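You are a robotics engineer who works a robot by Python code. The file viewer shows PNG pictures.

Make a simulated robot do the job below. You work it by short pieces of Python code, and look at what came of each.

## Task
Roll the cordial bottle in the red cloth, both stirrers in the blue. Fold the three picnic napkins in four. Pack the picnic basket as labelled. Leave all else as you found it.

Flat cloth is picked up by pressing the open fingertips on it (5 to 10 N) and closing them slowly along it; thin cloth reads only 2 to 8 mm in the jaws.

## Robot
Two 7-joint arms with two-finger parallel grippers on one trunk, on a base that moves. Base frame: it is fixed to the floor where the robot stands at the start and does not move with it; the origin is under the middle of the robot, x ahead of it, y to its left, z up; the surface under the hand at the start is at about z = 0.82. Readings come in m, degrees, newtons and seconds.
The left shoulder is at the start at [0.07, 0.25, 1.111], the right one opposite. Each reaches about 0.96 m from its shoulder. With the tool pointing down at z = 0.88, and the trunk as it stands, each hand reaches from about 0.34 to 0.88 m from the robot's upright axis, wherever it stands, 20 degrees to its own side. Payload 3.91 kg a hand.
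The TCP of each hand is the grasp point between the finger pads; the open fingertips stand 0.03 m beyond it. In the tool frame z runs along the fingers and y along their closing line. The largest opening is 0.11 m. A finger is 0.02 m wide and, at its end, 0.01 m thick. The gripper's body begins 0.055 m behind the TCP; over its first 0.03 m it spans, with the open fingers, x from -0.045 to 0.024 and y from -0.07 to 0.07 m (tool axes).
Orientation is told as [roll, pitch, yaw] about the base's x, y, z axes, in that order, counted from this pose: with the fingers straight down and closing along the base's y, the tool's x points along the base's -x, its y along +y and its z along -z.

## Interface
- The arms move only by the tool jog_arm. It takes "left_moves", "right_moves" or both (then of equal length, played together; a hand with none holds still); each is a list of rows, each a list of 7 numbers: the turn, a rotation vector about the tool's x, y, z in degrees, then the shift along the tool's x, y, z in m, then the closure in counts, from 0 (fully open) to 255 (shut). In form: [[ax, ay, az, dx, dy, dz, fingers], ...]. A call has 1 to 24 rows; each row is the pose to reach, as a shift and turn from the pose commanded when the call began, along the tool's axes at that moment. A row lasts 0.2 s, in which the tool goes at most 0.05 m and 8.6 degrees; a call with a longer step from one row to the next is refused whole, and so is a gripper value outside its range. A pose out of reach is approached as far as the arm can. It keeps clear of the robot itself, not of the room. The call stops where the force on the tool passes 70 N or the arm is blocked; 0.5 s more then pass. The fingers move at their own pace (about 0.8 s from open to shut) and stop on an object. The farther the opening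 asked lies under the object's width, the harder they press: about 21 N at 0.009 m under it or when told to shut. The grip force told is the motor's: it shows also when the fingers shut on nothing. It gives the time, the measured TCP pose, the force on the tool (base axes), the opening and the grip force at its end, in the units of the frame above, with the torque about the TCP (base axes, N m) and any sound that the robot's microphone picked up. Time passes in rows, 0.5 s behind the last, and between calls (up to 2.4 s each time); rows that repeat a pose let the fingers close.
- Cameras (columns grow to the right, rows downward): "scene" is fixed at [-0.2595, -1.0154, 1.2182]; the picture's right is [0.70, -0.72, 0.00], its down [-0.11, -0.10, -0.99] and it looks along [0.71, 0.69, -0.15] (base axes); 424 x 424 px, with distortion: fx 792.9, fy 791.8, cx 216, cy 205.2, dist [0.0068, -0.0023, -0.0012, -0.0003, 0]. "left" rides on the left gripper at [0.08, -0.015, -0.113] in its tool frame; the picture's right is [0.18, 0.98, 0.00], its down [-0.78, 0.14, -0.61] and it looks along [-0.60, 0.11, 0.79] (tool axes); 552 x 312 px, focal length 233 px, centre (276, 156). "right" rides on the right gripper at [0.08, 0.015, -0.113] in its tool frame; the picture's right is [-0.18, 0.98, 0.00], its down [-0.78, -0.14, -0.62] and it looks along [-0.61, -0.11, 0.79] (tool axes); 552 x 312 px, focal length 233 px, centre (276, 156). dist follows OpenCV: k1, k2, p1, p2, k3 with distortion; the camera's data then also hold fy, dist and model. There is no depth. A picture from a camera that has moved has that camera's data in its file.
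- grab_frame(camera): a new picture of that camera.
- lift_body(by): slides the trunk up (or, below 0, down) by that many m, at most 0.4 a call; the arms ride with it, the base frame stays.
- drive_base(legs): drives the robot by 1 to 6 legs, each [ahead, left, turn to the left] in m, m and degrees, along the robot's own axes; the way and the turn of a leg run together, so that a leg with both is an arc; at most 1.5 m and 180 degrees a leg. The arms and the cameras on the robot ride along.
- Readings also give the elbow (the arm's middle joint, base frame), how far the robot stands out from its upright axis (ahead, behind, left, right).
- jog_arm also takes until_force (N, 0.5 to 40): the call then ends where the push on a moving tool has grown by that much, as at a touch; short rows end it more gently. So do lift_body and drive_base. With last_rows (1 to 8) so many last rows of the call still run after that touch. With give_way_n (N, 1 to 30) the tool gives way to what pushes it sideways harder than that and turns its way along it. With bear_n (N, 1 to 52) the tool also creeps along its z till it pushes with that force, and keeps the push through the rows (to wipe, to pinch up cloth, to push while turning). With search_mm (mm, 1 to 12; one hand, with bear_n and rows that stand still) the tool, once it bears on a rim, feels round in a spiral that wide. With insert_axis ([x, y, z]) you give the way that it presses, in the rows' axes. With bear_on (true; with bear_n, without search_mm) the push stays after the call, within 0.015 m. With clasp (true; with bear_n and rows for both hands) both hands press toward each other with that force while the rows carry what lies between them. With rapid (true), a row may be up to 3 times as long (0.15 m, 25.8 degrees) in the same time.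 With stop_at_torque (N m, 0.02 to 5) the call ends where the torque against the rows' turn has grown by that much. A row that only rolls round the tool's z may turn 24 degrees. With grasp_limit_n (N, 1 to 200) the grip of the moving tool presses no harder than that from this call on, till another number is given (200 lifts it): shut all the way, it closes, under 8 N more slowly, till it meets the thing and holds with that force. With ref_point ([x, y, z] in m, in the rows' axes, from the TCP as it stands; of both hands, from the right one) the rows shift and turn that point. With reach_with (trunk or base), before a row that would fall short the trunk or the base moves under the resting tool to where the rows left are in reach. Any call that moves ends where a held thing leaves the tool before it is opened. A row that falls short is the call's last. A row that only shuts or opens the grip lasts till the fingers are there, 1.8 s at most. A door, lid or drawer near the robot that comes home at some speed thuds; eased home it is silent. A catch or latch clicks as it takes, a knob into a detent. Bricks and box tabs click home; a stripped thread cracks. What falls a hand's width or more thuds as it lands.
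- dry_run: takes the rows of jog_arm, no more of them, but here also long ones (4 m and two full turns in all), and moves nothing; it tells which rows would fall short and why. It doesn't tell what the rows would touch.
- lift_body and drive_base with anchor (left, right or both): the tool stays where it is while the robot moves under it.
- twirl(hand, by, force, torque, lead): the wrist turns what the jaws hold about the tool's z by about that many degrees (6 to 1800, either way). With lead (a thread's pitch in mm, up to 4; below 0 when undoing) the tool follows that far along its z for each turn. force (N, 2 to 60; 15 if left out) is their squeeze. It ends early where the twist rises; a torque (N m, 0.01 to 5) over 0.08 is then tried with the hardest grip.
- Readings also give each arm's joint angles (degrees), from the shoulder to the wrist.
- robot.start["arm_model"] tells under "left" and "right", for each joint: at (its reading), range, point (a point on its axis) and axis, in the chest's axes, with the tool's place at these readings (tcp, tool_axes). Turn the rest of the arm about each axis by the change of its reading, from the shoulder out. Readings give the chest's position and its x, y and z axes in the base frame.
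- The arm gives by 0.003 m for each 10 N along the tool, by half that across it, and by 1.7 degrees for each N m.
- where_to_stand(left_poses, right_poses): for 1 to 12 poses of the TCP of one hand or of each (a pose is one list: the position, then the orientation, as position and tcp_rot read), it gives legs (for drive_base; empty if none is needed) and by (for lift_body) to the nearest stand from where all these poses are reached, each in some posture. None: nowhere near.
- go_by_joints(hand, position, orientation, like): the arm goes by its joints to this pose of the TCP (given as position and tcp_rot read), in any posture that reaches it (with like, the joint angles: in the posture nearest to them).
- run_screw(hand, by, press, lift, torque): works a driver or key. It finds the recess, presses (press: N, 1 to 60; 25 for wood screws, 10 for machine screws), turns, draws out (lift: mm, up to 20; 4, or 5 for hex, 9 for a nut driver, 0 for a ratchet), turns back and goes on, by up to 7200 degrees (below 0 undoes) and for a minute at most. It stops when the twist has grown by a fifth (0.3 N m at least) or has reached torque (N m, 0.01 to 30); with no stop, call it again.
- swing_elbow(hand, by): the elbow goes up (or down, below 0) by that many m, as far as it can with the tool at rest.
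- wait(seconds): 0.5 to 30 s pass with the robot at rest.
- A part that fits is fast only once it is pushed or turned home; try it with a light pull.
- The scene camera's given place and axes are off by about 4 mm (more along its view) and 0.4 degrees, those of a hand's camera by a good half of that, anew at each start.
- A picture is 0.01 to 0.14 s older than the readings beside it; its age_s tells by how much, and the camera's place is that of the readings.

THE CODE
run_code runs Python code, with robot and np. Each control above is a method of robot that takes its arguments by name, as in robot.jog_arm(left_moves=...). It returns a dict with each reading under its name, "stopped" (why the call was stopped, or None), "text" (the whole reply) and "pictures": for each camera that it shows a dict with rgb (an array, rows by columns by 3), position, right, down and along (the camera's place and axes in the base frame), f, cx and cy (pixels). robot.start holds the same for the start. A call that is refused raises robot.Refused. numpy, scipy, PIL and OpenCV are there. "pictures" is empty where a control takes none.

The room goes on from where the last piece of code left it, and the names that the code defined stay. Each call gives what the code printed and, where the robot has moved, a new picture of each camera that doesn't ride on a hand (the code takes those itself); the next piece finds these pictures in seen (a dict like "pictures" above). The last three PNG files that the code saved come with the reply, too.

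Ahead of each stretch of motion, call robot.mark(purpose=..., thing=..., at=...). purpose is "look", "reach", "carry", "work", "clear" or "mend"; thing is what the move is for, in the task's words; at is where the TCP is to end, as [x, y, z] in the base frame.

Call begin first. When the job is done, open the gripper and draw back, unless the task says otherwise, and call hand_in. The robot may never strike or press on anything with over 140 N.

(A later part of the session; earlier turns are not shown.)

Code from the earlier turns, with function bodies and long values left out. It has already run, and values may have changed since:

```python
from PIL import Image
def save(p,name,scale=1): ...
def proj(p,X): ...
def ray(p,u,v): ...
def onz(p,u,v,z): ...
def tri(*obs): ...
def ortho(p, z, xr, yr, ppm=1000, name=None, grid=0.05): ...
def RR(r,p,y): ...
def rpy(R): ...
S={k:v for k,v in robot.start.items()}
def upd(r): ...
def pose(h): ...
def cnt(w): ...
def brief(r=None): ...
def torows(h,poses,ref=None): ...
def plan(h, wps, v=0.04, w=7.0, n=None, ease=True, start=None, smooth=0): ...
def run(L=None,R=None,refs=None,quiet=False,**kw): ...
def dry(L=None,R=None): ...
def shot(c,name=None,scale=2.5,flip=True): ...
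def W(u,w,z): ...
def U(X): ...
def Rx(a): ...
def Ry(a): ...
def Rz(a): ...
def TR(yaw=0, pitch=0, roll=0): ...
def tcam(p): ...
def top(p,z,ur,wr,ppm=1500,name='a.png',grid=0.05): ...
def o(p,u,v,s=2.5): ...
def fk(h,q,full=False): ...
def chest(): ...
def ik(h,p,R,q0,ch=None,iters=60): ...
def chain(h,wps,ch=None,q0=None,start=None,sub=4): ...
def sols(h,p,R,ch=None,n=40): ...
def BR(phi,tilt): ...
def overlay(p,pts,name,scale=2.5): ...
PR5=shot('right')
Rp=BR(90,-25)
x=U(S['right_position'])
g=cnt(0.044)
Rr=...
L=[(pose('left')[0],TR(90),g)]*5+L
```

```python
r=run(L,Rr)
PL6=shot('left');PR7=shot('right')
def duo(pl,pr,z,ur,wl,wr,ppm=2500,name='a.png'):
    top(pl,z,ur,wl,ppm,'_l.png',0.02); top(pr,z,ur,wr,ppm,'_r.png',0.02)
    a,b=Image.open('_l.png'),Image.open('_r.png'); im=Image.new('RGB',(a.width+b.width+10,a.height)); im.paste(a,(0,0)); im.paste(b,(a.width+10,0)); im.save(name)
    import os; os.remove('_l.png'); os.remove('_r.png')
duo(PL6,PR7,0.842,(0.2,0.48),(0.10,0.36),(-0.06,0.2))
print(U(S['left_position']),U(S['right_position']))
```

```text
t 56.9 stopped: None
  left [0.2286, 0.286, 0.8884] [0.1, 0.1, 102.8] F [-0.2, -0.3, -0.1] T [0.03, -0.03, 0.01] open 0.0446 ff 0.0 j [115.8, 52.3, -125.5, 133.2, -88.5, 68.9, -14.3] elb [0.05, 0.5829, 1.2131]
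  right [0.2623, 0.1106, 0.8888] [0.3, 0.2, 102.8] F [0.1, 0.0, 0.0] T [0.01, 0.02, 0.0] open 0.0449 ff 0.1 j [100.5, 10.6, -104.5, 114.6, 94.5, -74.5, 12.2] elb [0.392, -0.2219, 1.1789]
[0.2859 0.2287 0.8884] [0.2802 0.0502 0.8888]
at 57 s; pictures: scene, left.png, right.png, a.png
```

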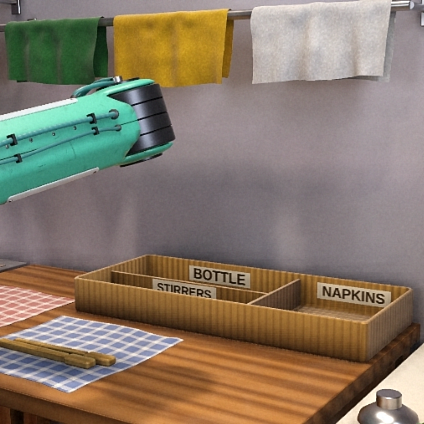

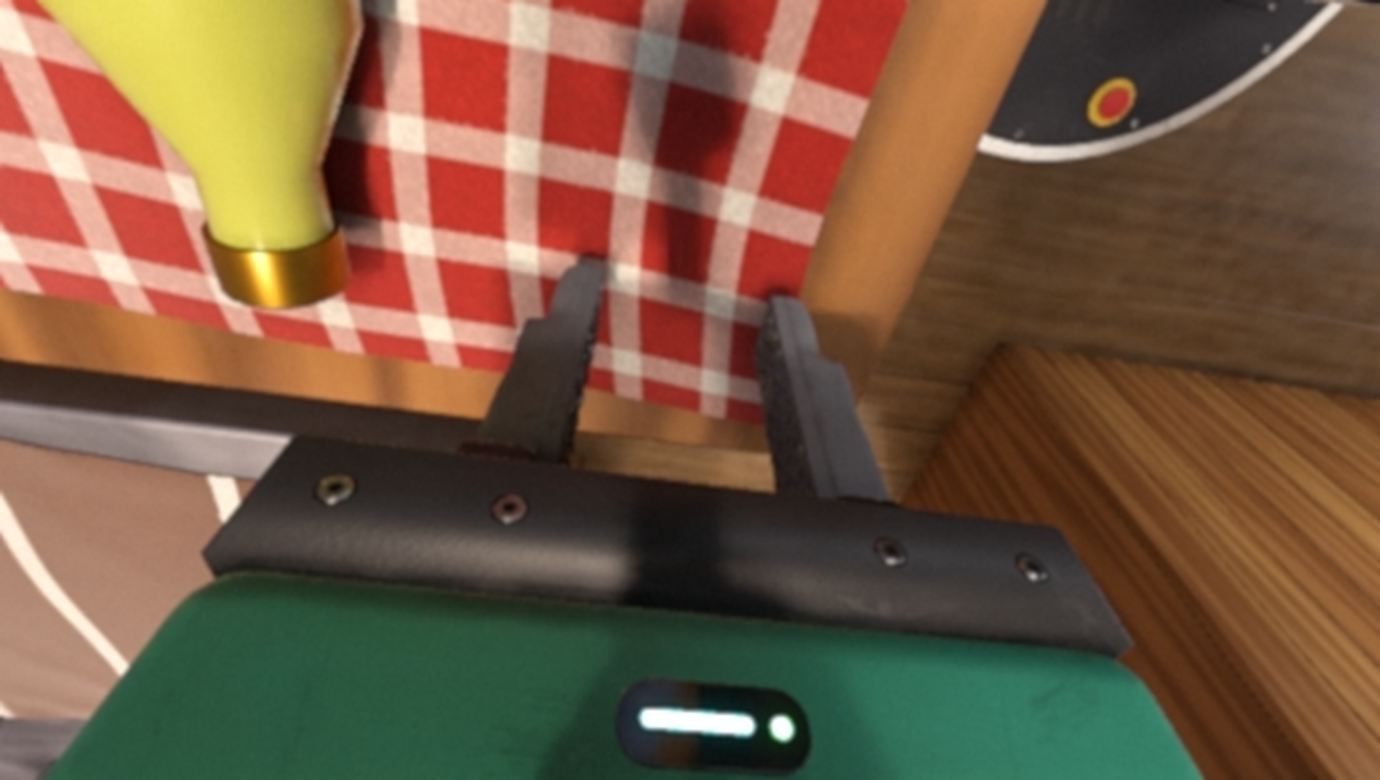

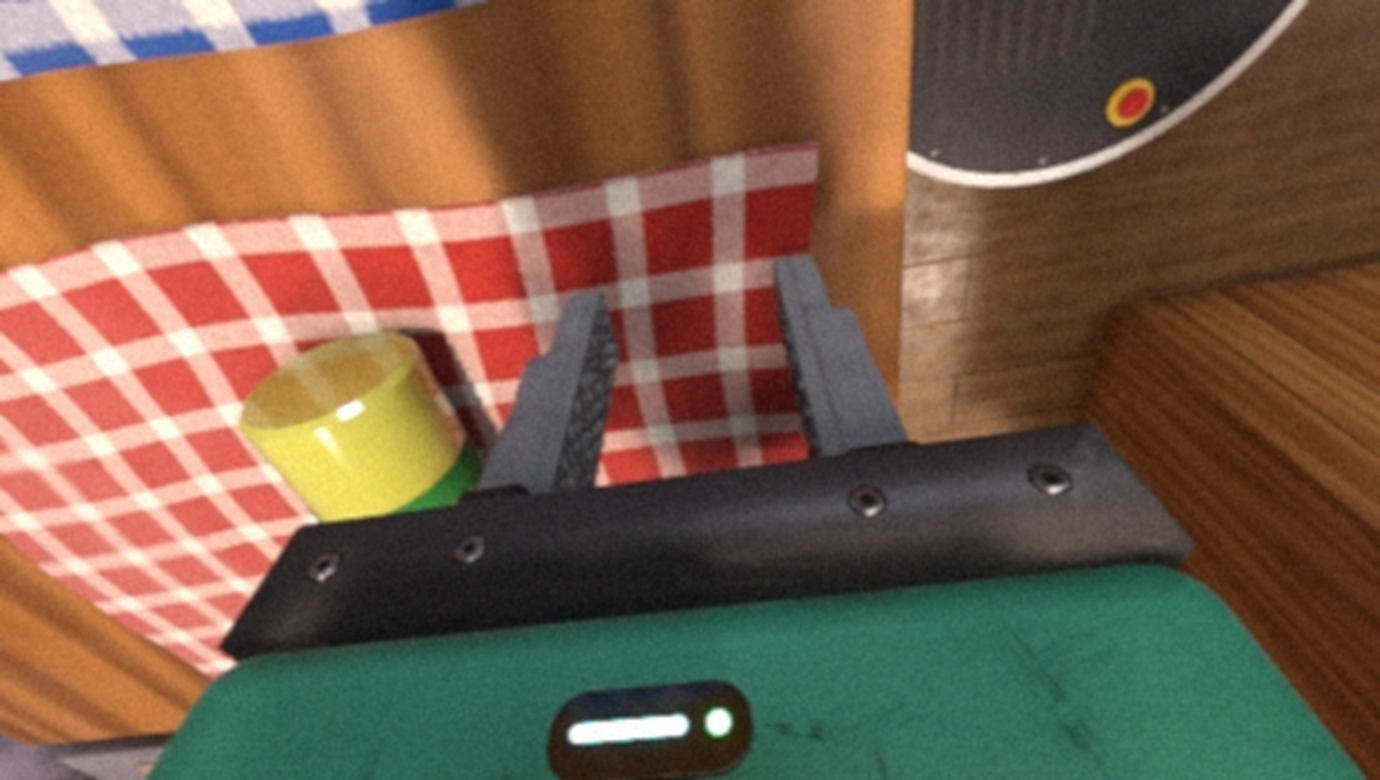

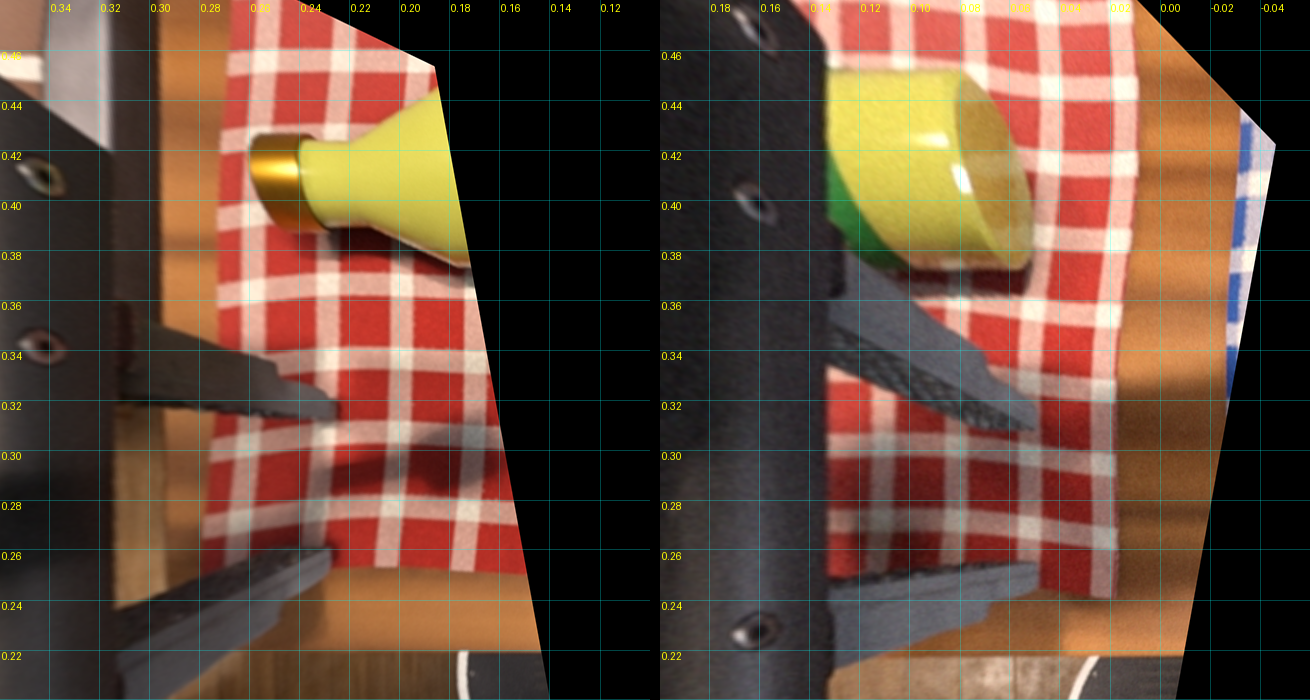

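```python
robot.mark(purpose='work',thing='red cloth',at=list(W(0.30,0.05,0.872)))
Rv=TR(90)
def pinch(pl,pr,w0,Rl=None,Rr_=None,d=(1,0),frac=0.5,n=8,press=7,nwait=5):
    # pl,pr: table-frame TCP start points (nearly in touch); the hand shifts along d as it shuts
    seq={}
    for h,p,R in(('left',pl,Rl),('right',pr,Rr_)):
        if p is None: seq[h]=None; continue
        R=Rv if R is None else R; p=np.array(p,float)
        Q=[(W(*p),R,cnt(w0))]*nwait
        for i in range(1,n+1):
            w=w0*(1-i/n); Q.append((W(*(p+np.array([d[0],d[1],0])*frac*(w0-w))),R,cnt(w)))
        Q+=[Q[-1]]*2
        seq[h]=Q
    return run(seq['left'],seq['right'],bear_n=press)
run(plan('left',[(W(0.285,0.23,0.876),Rv,g)],n=2),plan('right',[(W(0.278,0.05,0.876),Rv,g)],n=2),quiet=True)
r=pinch((0.285,0.23,0.876),(0.278,0.05,0.876),0.044,frac=0.45)
print(r['text'][-400:])
PL7=shot('left');PR8=shot('right')
print(U(S['left_position']),U(S['right_position']))
```

```text
t 60.9 stopped: None
  left [0.2458, 0.2907, 0.8732] [-0.4, -0.1, 102.4] F [-2.0, -0.7, 7.0] T [-0.02, 0.07, -0.01] open 0.0073 ff 2.9 j [110.4, 52.3, -122.5, 130.0, -91.3, 69.8, -16.0] elb [0.0588, 0.584, 1.1919]
  right [0.2779, 0.1139, 0.8697] [0.1, -0.5, 102.7] F [-2.1, 0.1, 7.4] T [-0.04, 0.04, 0.01] open 0.0026 ff 21.2 j [98.3, 11.0, -105.9, 112.3, 92.1, -73.2, 10.1] elb [0.3949, -0.224, 1.1641]
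 1.1641]
left joints allow a turn about the tool's z of: [150.0, -180.0]
right joints allow a turn about the tool's z of: [160.0, -180.0]
trunk travel left (down, up): [-0.546, 0.394]
robot x, y, heading: [-0.1252, -0.0307, 12.9]
stands out: [0.53, 0.29, 0.64, 0.38]
chest position: [-0.1227, -0.0266, 1.1122]
chest axes: [[0.9747, 0.2234, -0.0023], [-0.2234, 0.9747, -0.0009], [0.0021, 0.0014, 1.0]]
[0.3037 0.2295 0.8732] [0.2961 0.05   0.8697]
at 61 s; pictures: scene, left.png, right.png
```

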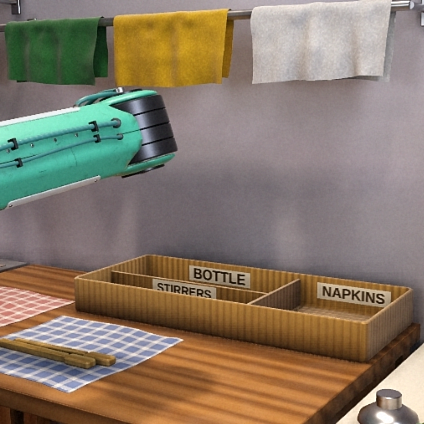

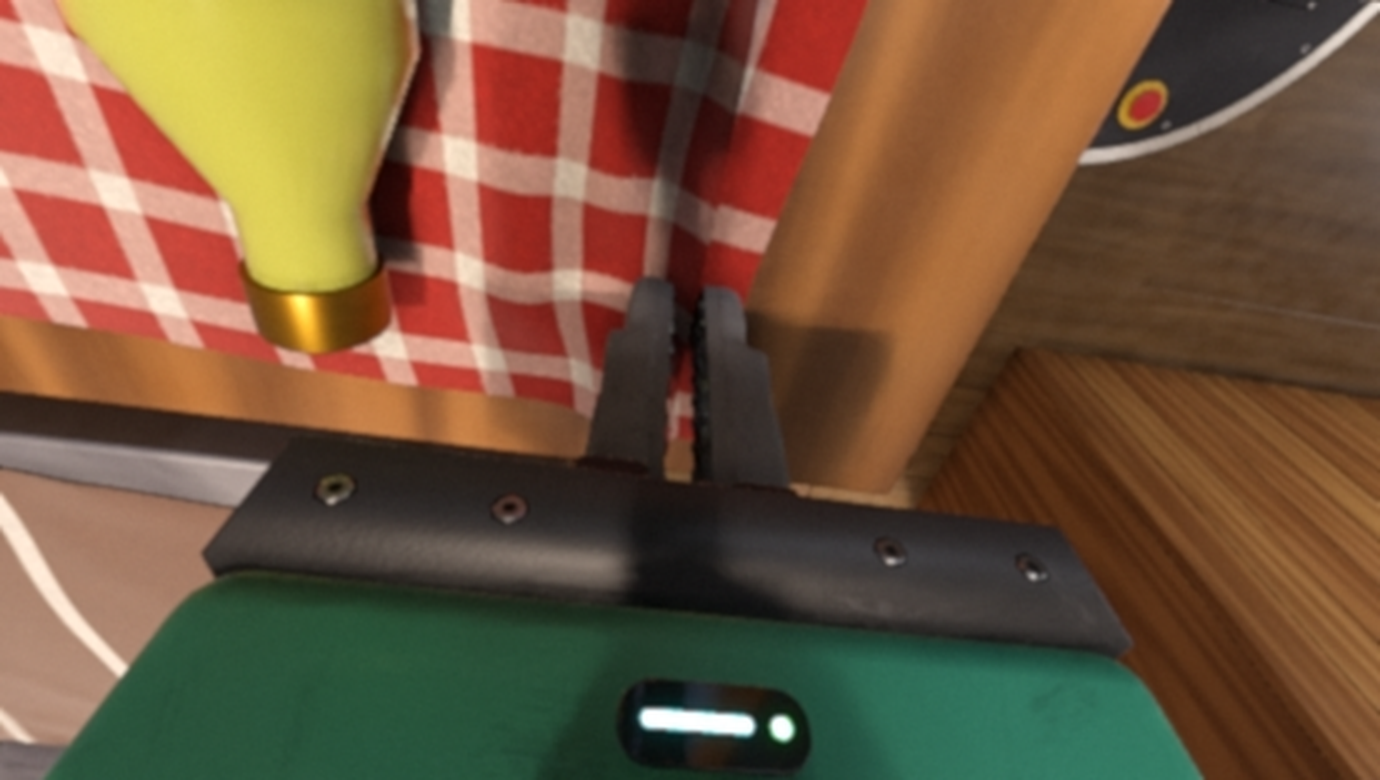

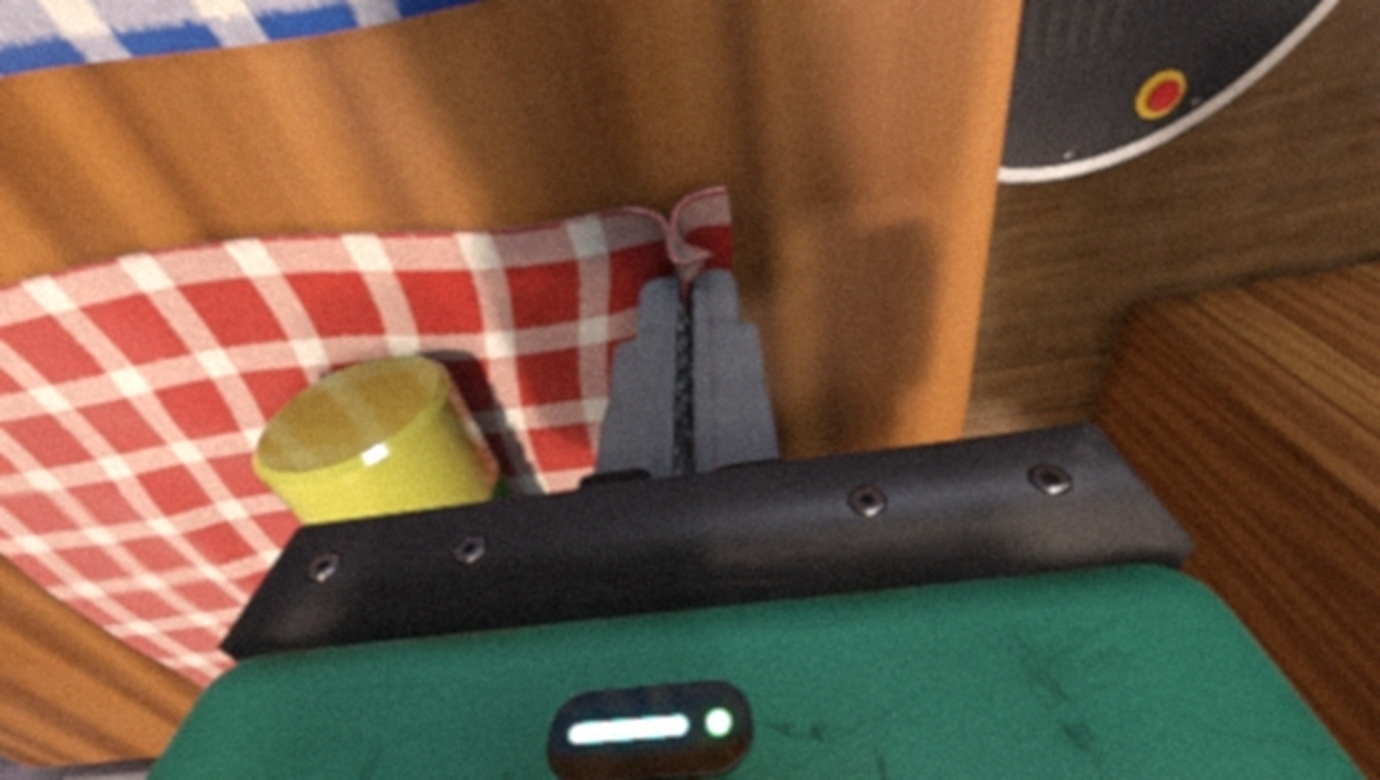

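```python
r=robot.grab_frame(camera='left'); print(r.keys()); print(r['text'][:900])
save(r['pictures']['left'],'left.png',2.5)
```

```text
dict_keys(['stopped', 'text', 'taken', 'pictures'])
taken
at 61 s; pictures: left.png
```

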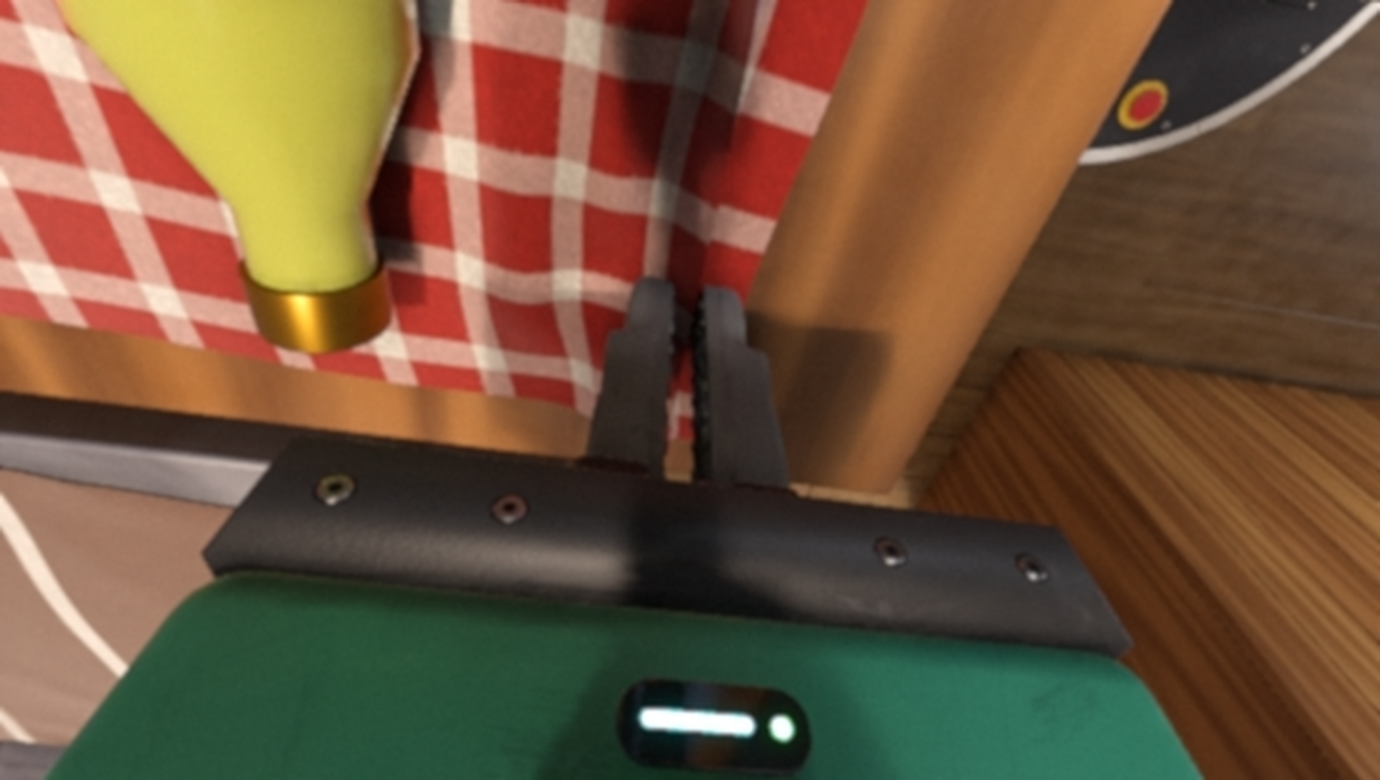

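```python
r=run([(W(0.3037,0.2295,0.8755),Rv,255)]*2,[(W(0.2961,0.05,0.872),Rv,255)]*2)
PL7=shot('left')
```

```text
t 61.8 stopped: None
  left [0.2466, 0.2911, 0.8731] [0.3, -0.1, 102.7] F [0.0, -0.6, 1.7] T [0.02, -0.05, 0.0] open 0.0023 ff 19.0 j [110.4, 52.2, -122.4, 129.7, -90.4, 70.1, -16.1] elb [0.0588, 0.584, 1.1919]
  right [0.2795, 0.1143, 0.87] [-0.1, 0.0, 102.7] F [-0.7, 0.3, 2.1] T [-0.01, 0.03, 0.02] open 0.0026 ff 21.1 j [98.5, 10.8, -106.0, 112.1, 92.2, -73.6, 10.1] elb [0.3947, -0.223, 1.1649]
at 62 s; pictures: scene, left.png
```

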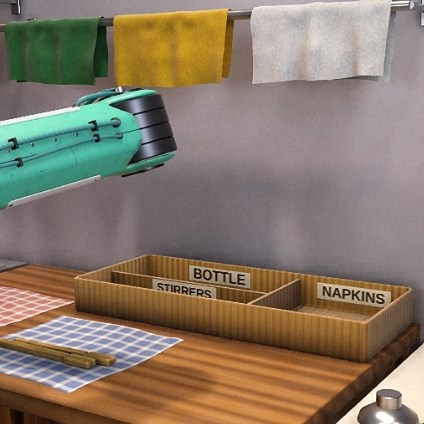

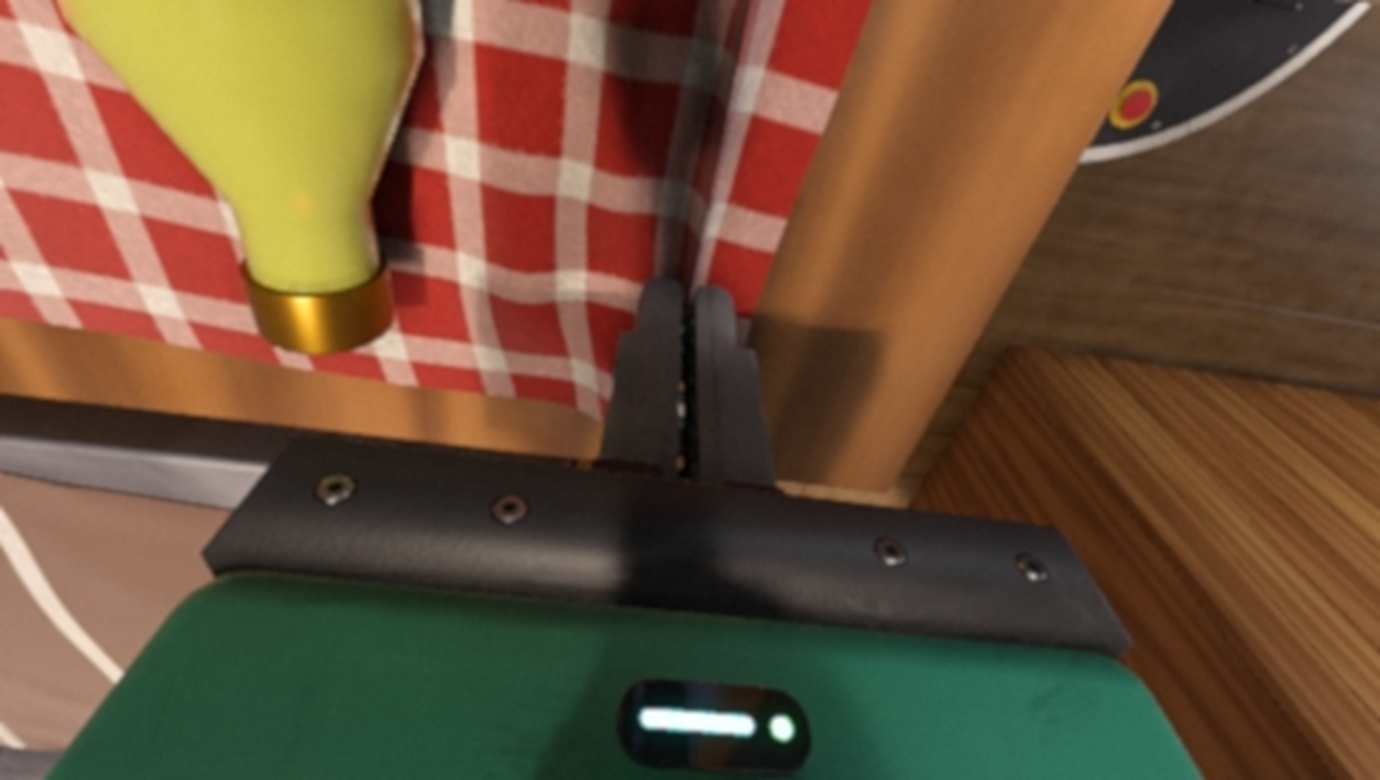

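```python
def tipwp(u,w,z,R,g=None,ext=0.03): return (W(u,w,z)-ext*R[:,2],R,g)
path=[(-0.080,0.0,5),(-0.063,0.027,12),(-0.040,0.042,20),(-0.015,0.043,28),(0.008,0.039,35),(0.026,0.033,41),(0.041,0.024,45)]
L=plan('left',[tipwp(0.391+a,0.2295,0.868+b,TR(90,t)) for a,b,t in path],n=15)
Rr=plan('right',[tipwp(0.386+a,0.05,0.865+b,TR(90,t)) for a,b,t in path],n=15)
dry(L,Rr)
```

```text
every row is in reach
at 62 s; pictures: scene
```

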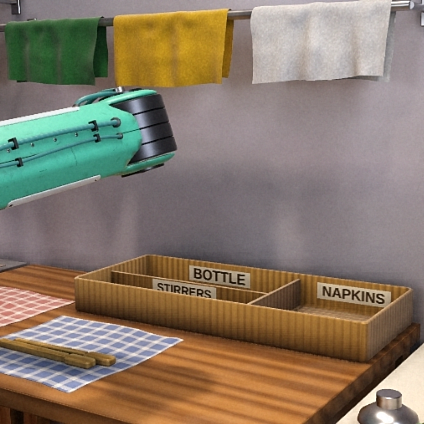

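```python
robot.mark(purpose='work',thing='red cloth over the cordial bottle',at=list(Rr[-1][0]))
r=run(L,Rr)
PL8=shot('left');PR9=shot('right')
```

```text
t 65.2 stopped: None
  left [0.3916, 0.3243, 0.9126] [44.9, 0.2, 102.9] F [-0.2, 0.2, 0.2] T [0.0, -0.12, 0.05] open 0.0023 ff 19.5 j [99.5, 29.7, -116.6, 72.6, -47.6, 107.5, -51.6] elb [0.1899, 0.488, 1.161]
  right [0.4261, 0.1474, 0.9099] [45.0, 0.4, 102.4] F [-0.1, 0.3, -0.2] T [-0.01, -0.01, 0.04] open 0.0026 ff 20.6 j [87.2, 0.8, -96.1, 54.0, 128.2, -109.6, -31.6] elb [0.3859, -0.1529, 1.09]
at 65 s; pictures: scene, left.png, right.png
```

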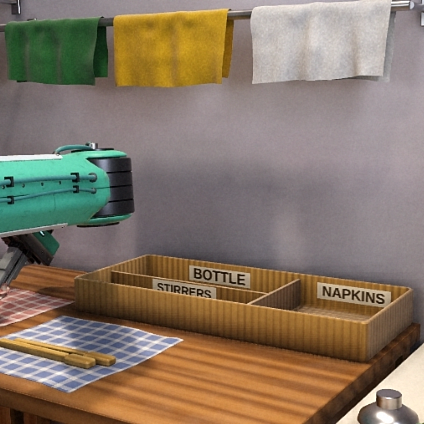

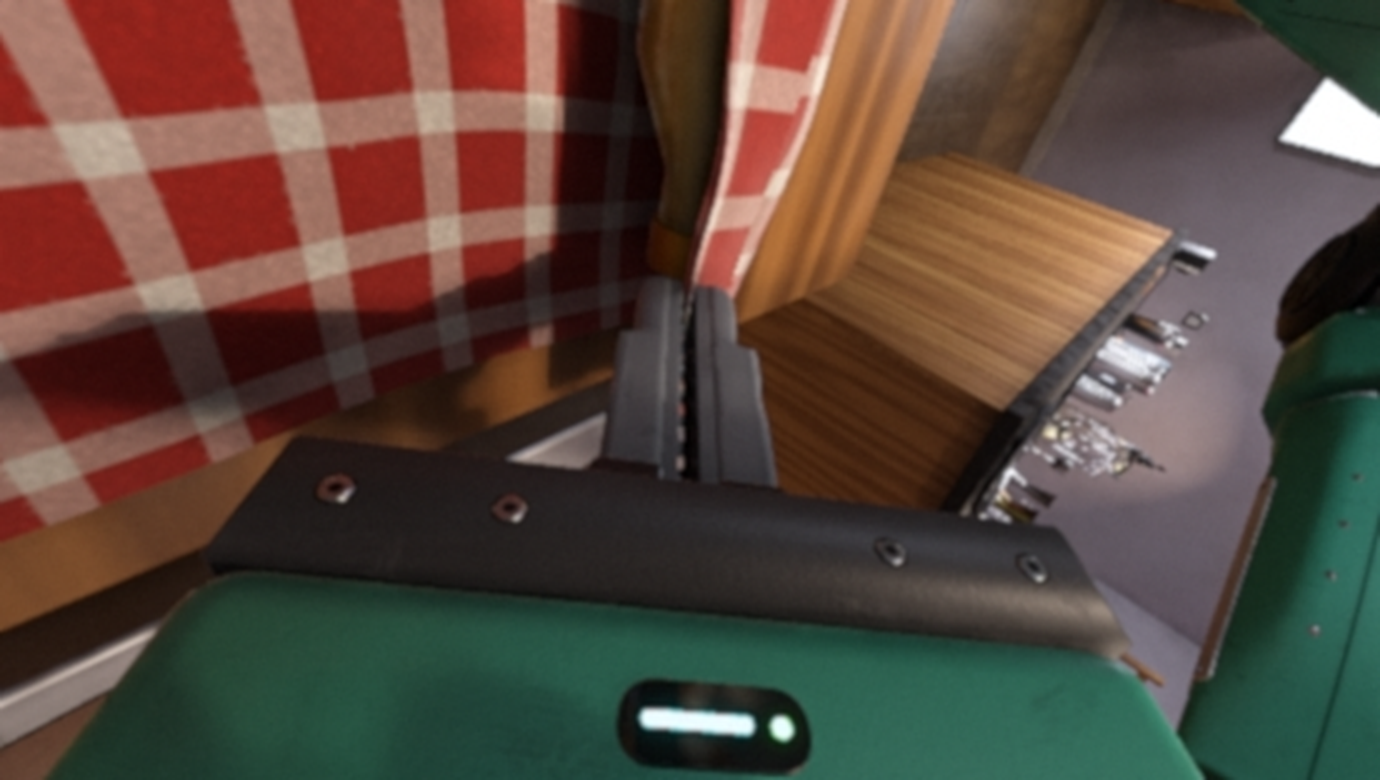

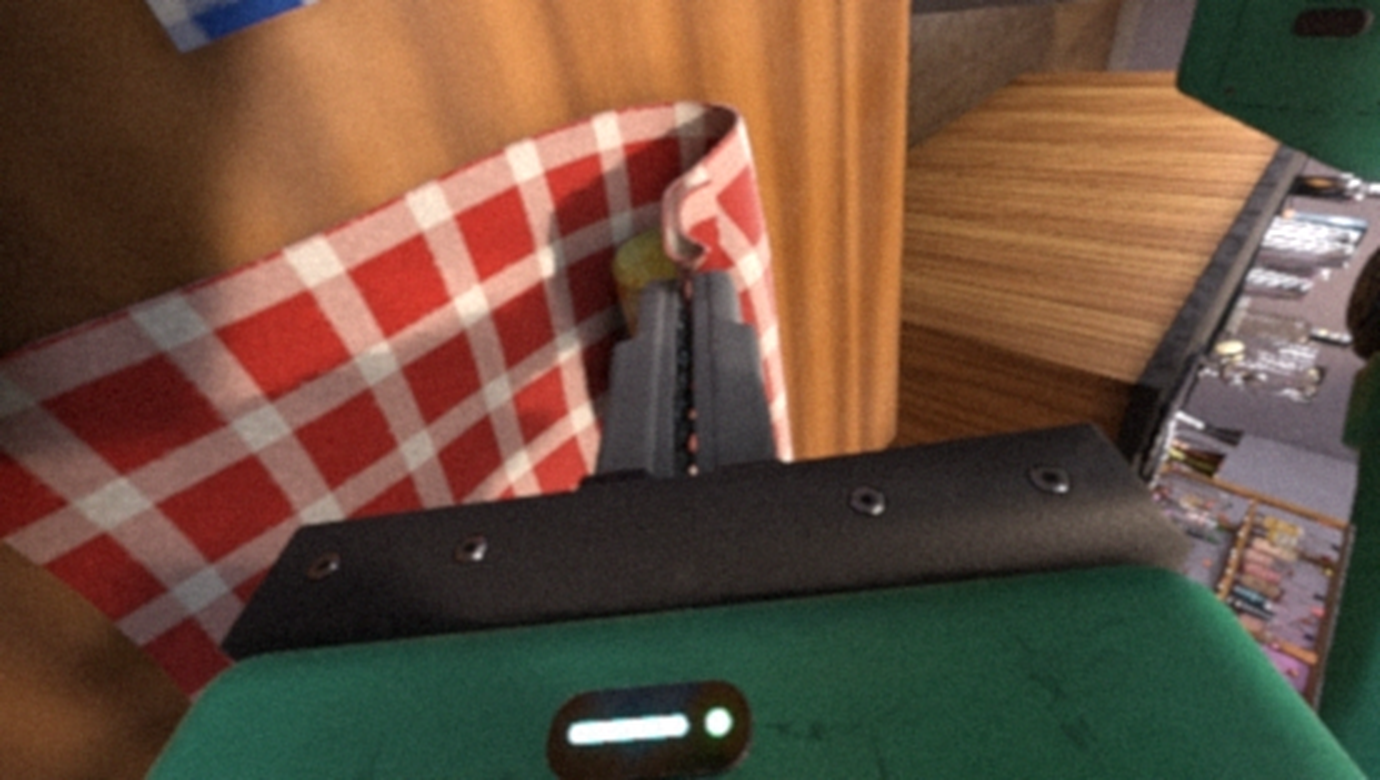

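```python
def circ(u,w,z,r,n=30): return [W(u+r*np.cos(a),w,z+r*np.sin(a)) for a in np.linspace(0,2*np.pi,n)]
overlay(PR9,circ(0.404,0.052,0.865,0.025),'right.png')
overlay(PL8,circ(0.409,0.168,0.868,0.025)+circ(0.409,0.238,0.868,0.014),'left.png')
overlay(PR8,circ(0.387,0.052,0.865,0.025),'a.png')
```

```text
at 65 s; pictures: right.png, left.png, a.png
```

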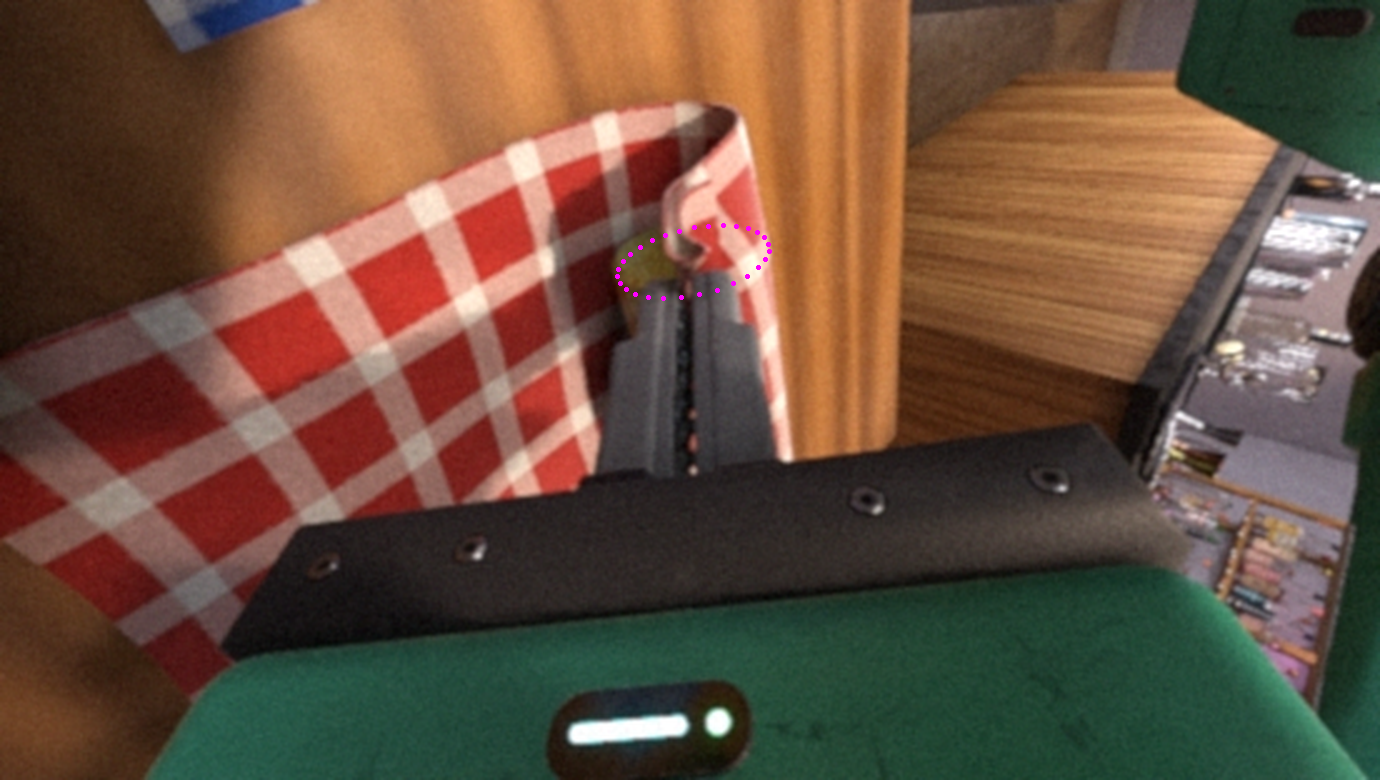

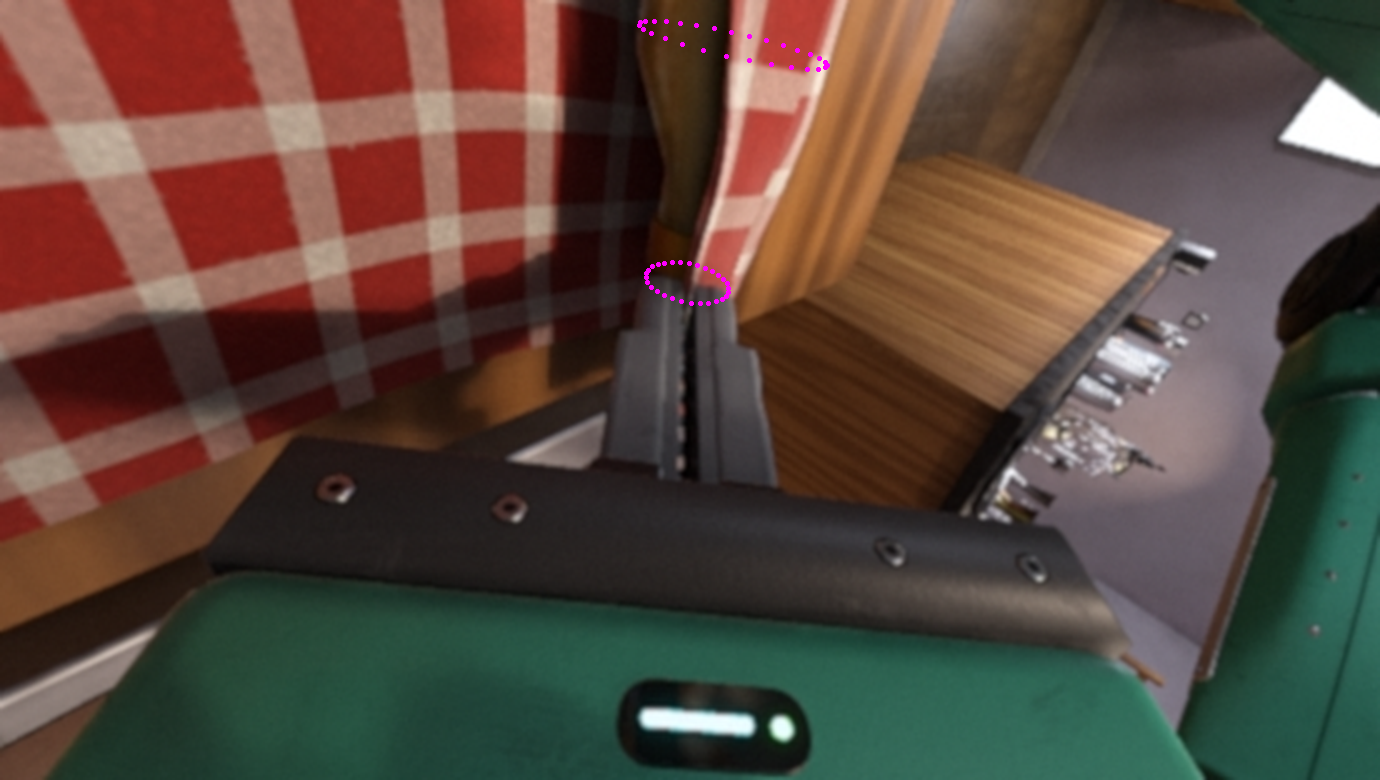

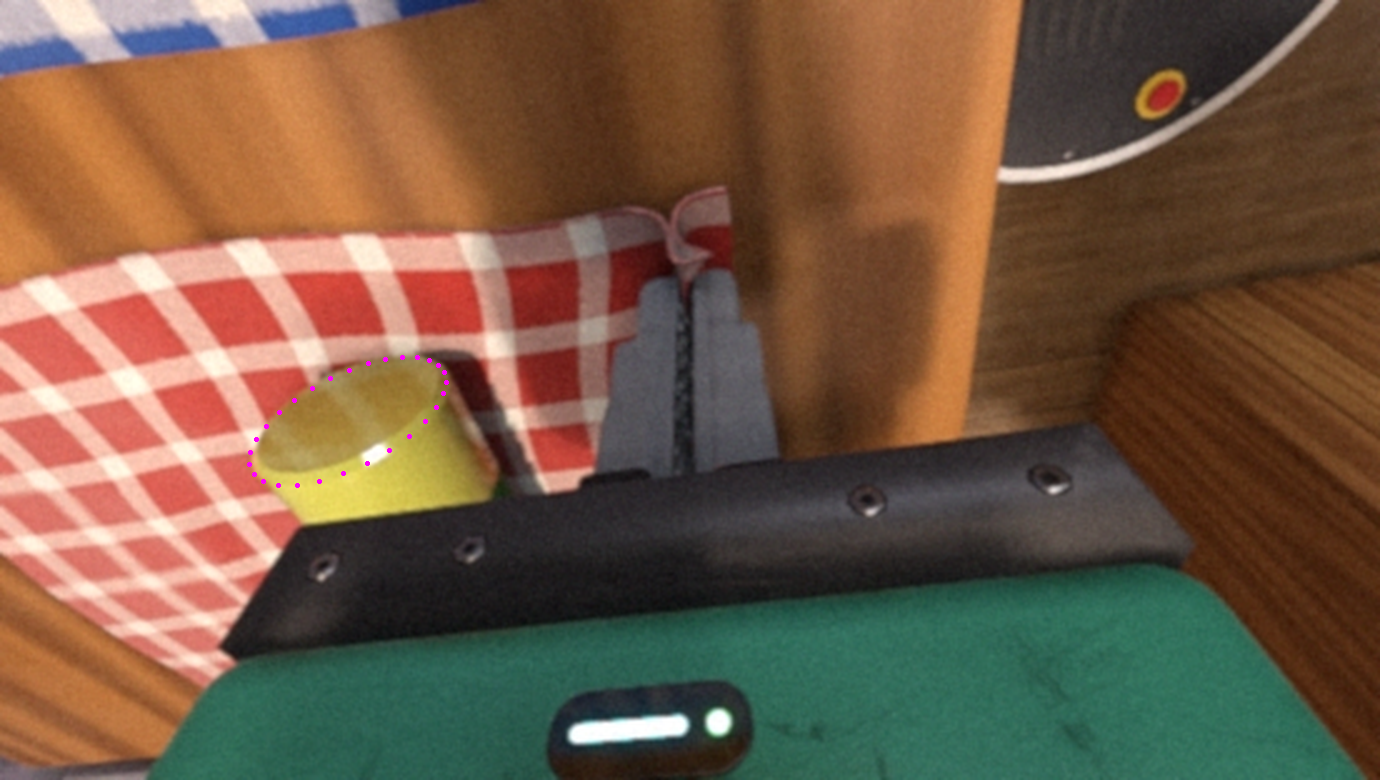

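```python
Rt=TR(90,45)
def relseq(h,u0,w,zc,end):
    Q=plan(h,[tipwp(u0+0.055,w,zc+0.016,Rt)],n=2)
    a=Q[-1]
    Q+=plan(h,[tipwp(u0+0.055+0.007,w,zc+0.016-0.007,Rt,cnt(0.024))],n=3,ease=False,start=a)
    a=Q[-1]; Q+=[a]
    Q+=plan(h,[tipwp(u0+0.085,w,zc+0.035,TR(90,35)),end],n=9,start=a)
    return Q
L=relseq('left',0.391,0.2295,0.868,(W(0.45,0.27,0.97),TR(90,5),None))
Rr=relseq('right',0.386,0.05,0.865,(W(0.44,0.0,0.97),TR(90,5),None))
dry(L,Rr)
robot.mark(purpose='clear',thing='red cloth',at=list(Rr[-1][0]))
r=run(L,Rr)
PL9=shot('left');PR10=shot('right')
```

```text
every row is in reach
t 68.6 stopped: None
  left [0.3787, 0.361, 0.971] [4.9, -0.2, 102.5] F [-0.3, 0.0, -0.2] T [0.01, -0.04, 0.0] open 0.0238 ff 0.1 j [115.2, 46.3, -116.8, 100.7, -71.1, 82.7, -42.1] elb [0.084, 0.56, 1.2262]
  right [0.4299, 0.0961, 0.9701] [5.0, -0.2, 102.7] F [-0.2, 0.4, -0.3] T [-0.05, -0.01, 0.01] open 0.0238 ff 0.1 j [102.8, 17.2, -99.4, 91.0, 106.8, -85.6, -18.1] elb [0.391, -0.2691, 1.1939]
at 69 s; pictures: scene, left.png, right.png
```

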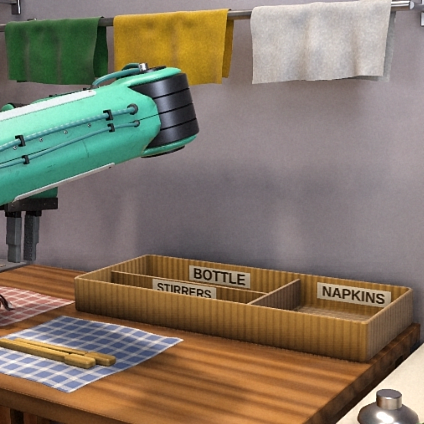

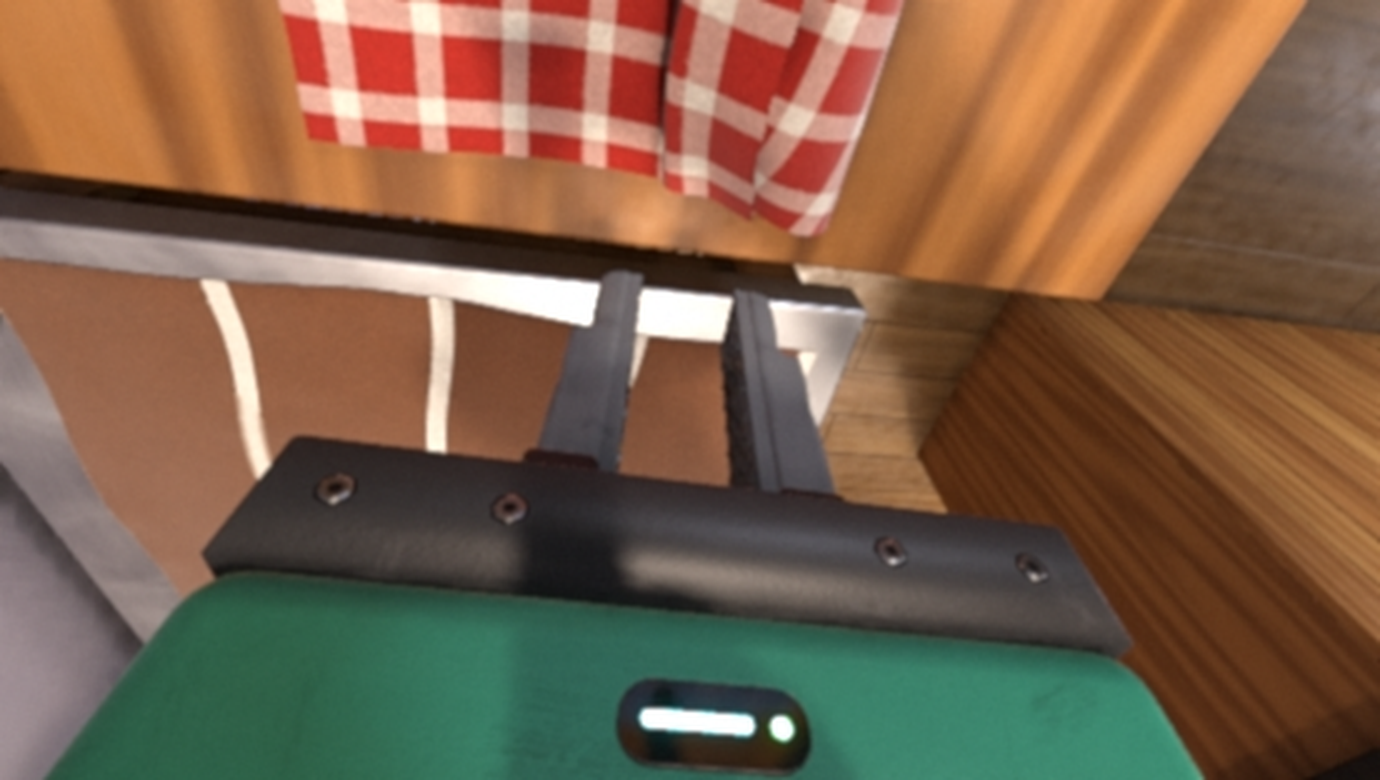

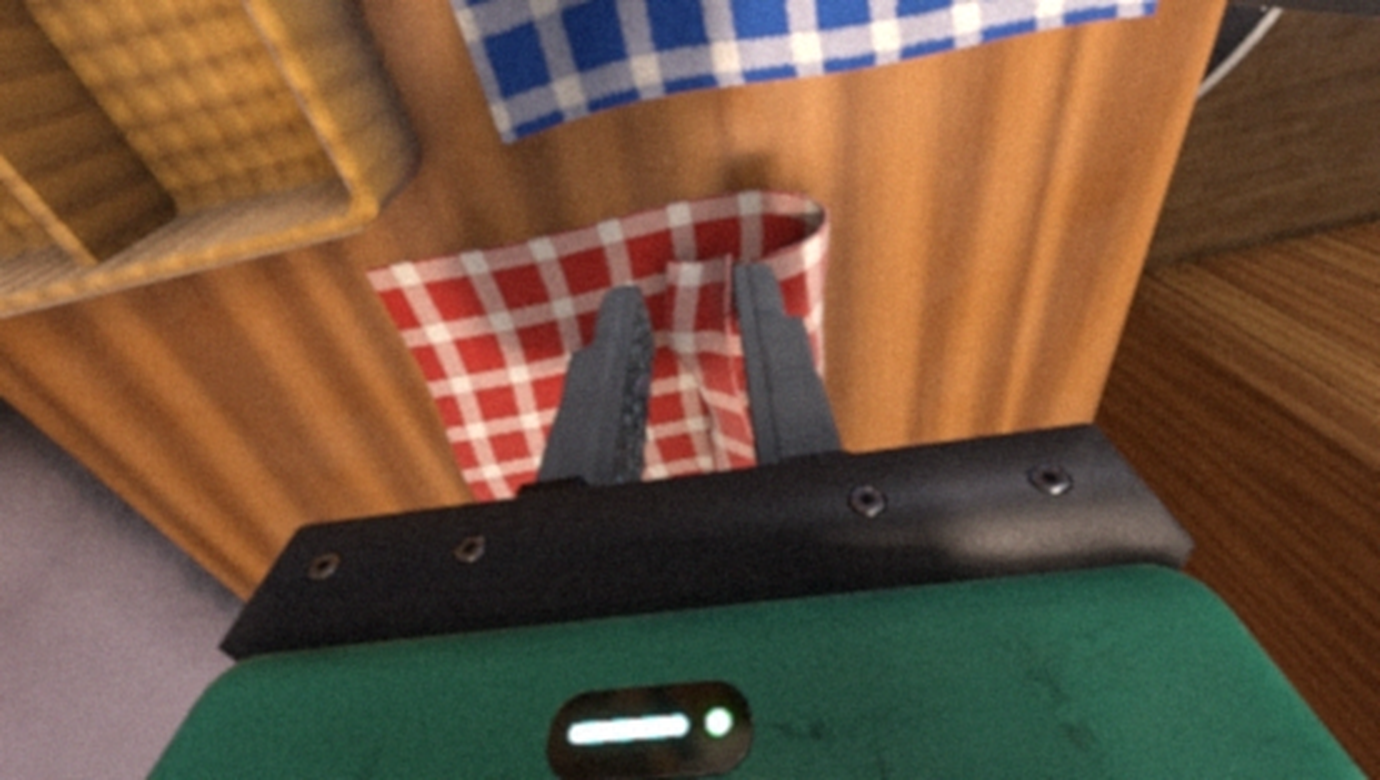

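```python
def crop(p,box,name,scale=8):
    im=Image.fromarray(np.asarray(p['rgb']).astype(np.uint8)).crop(box); im.resize((im.width*scale,im.height*scale),Image.BICUBIC).save(name)
sc=shot('scene'); crop(sc,(0,265,90,345),'scene.png',10)
overlay(PR10,circ(0.418,0.052,0.865,0.027)+circ(0.418,0.12,0.865,0.027),'right.png',5)
Image.open('right.png').crop((1000,300,1900,1000)).save('right.png')
duo(PL9,PR10,0.843,(0.33,0.63),(0.12,0.33),(-0.04,0.17),3000)
```

```text
at 69 s; pictures: scene.png, right.png, a.png
```

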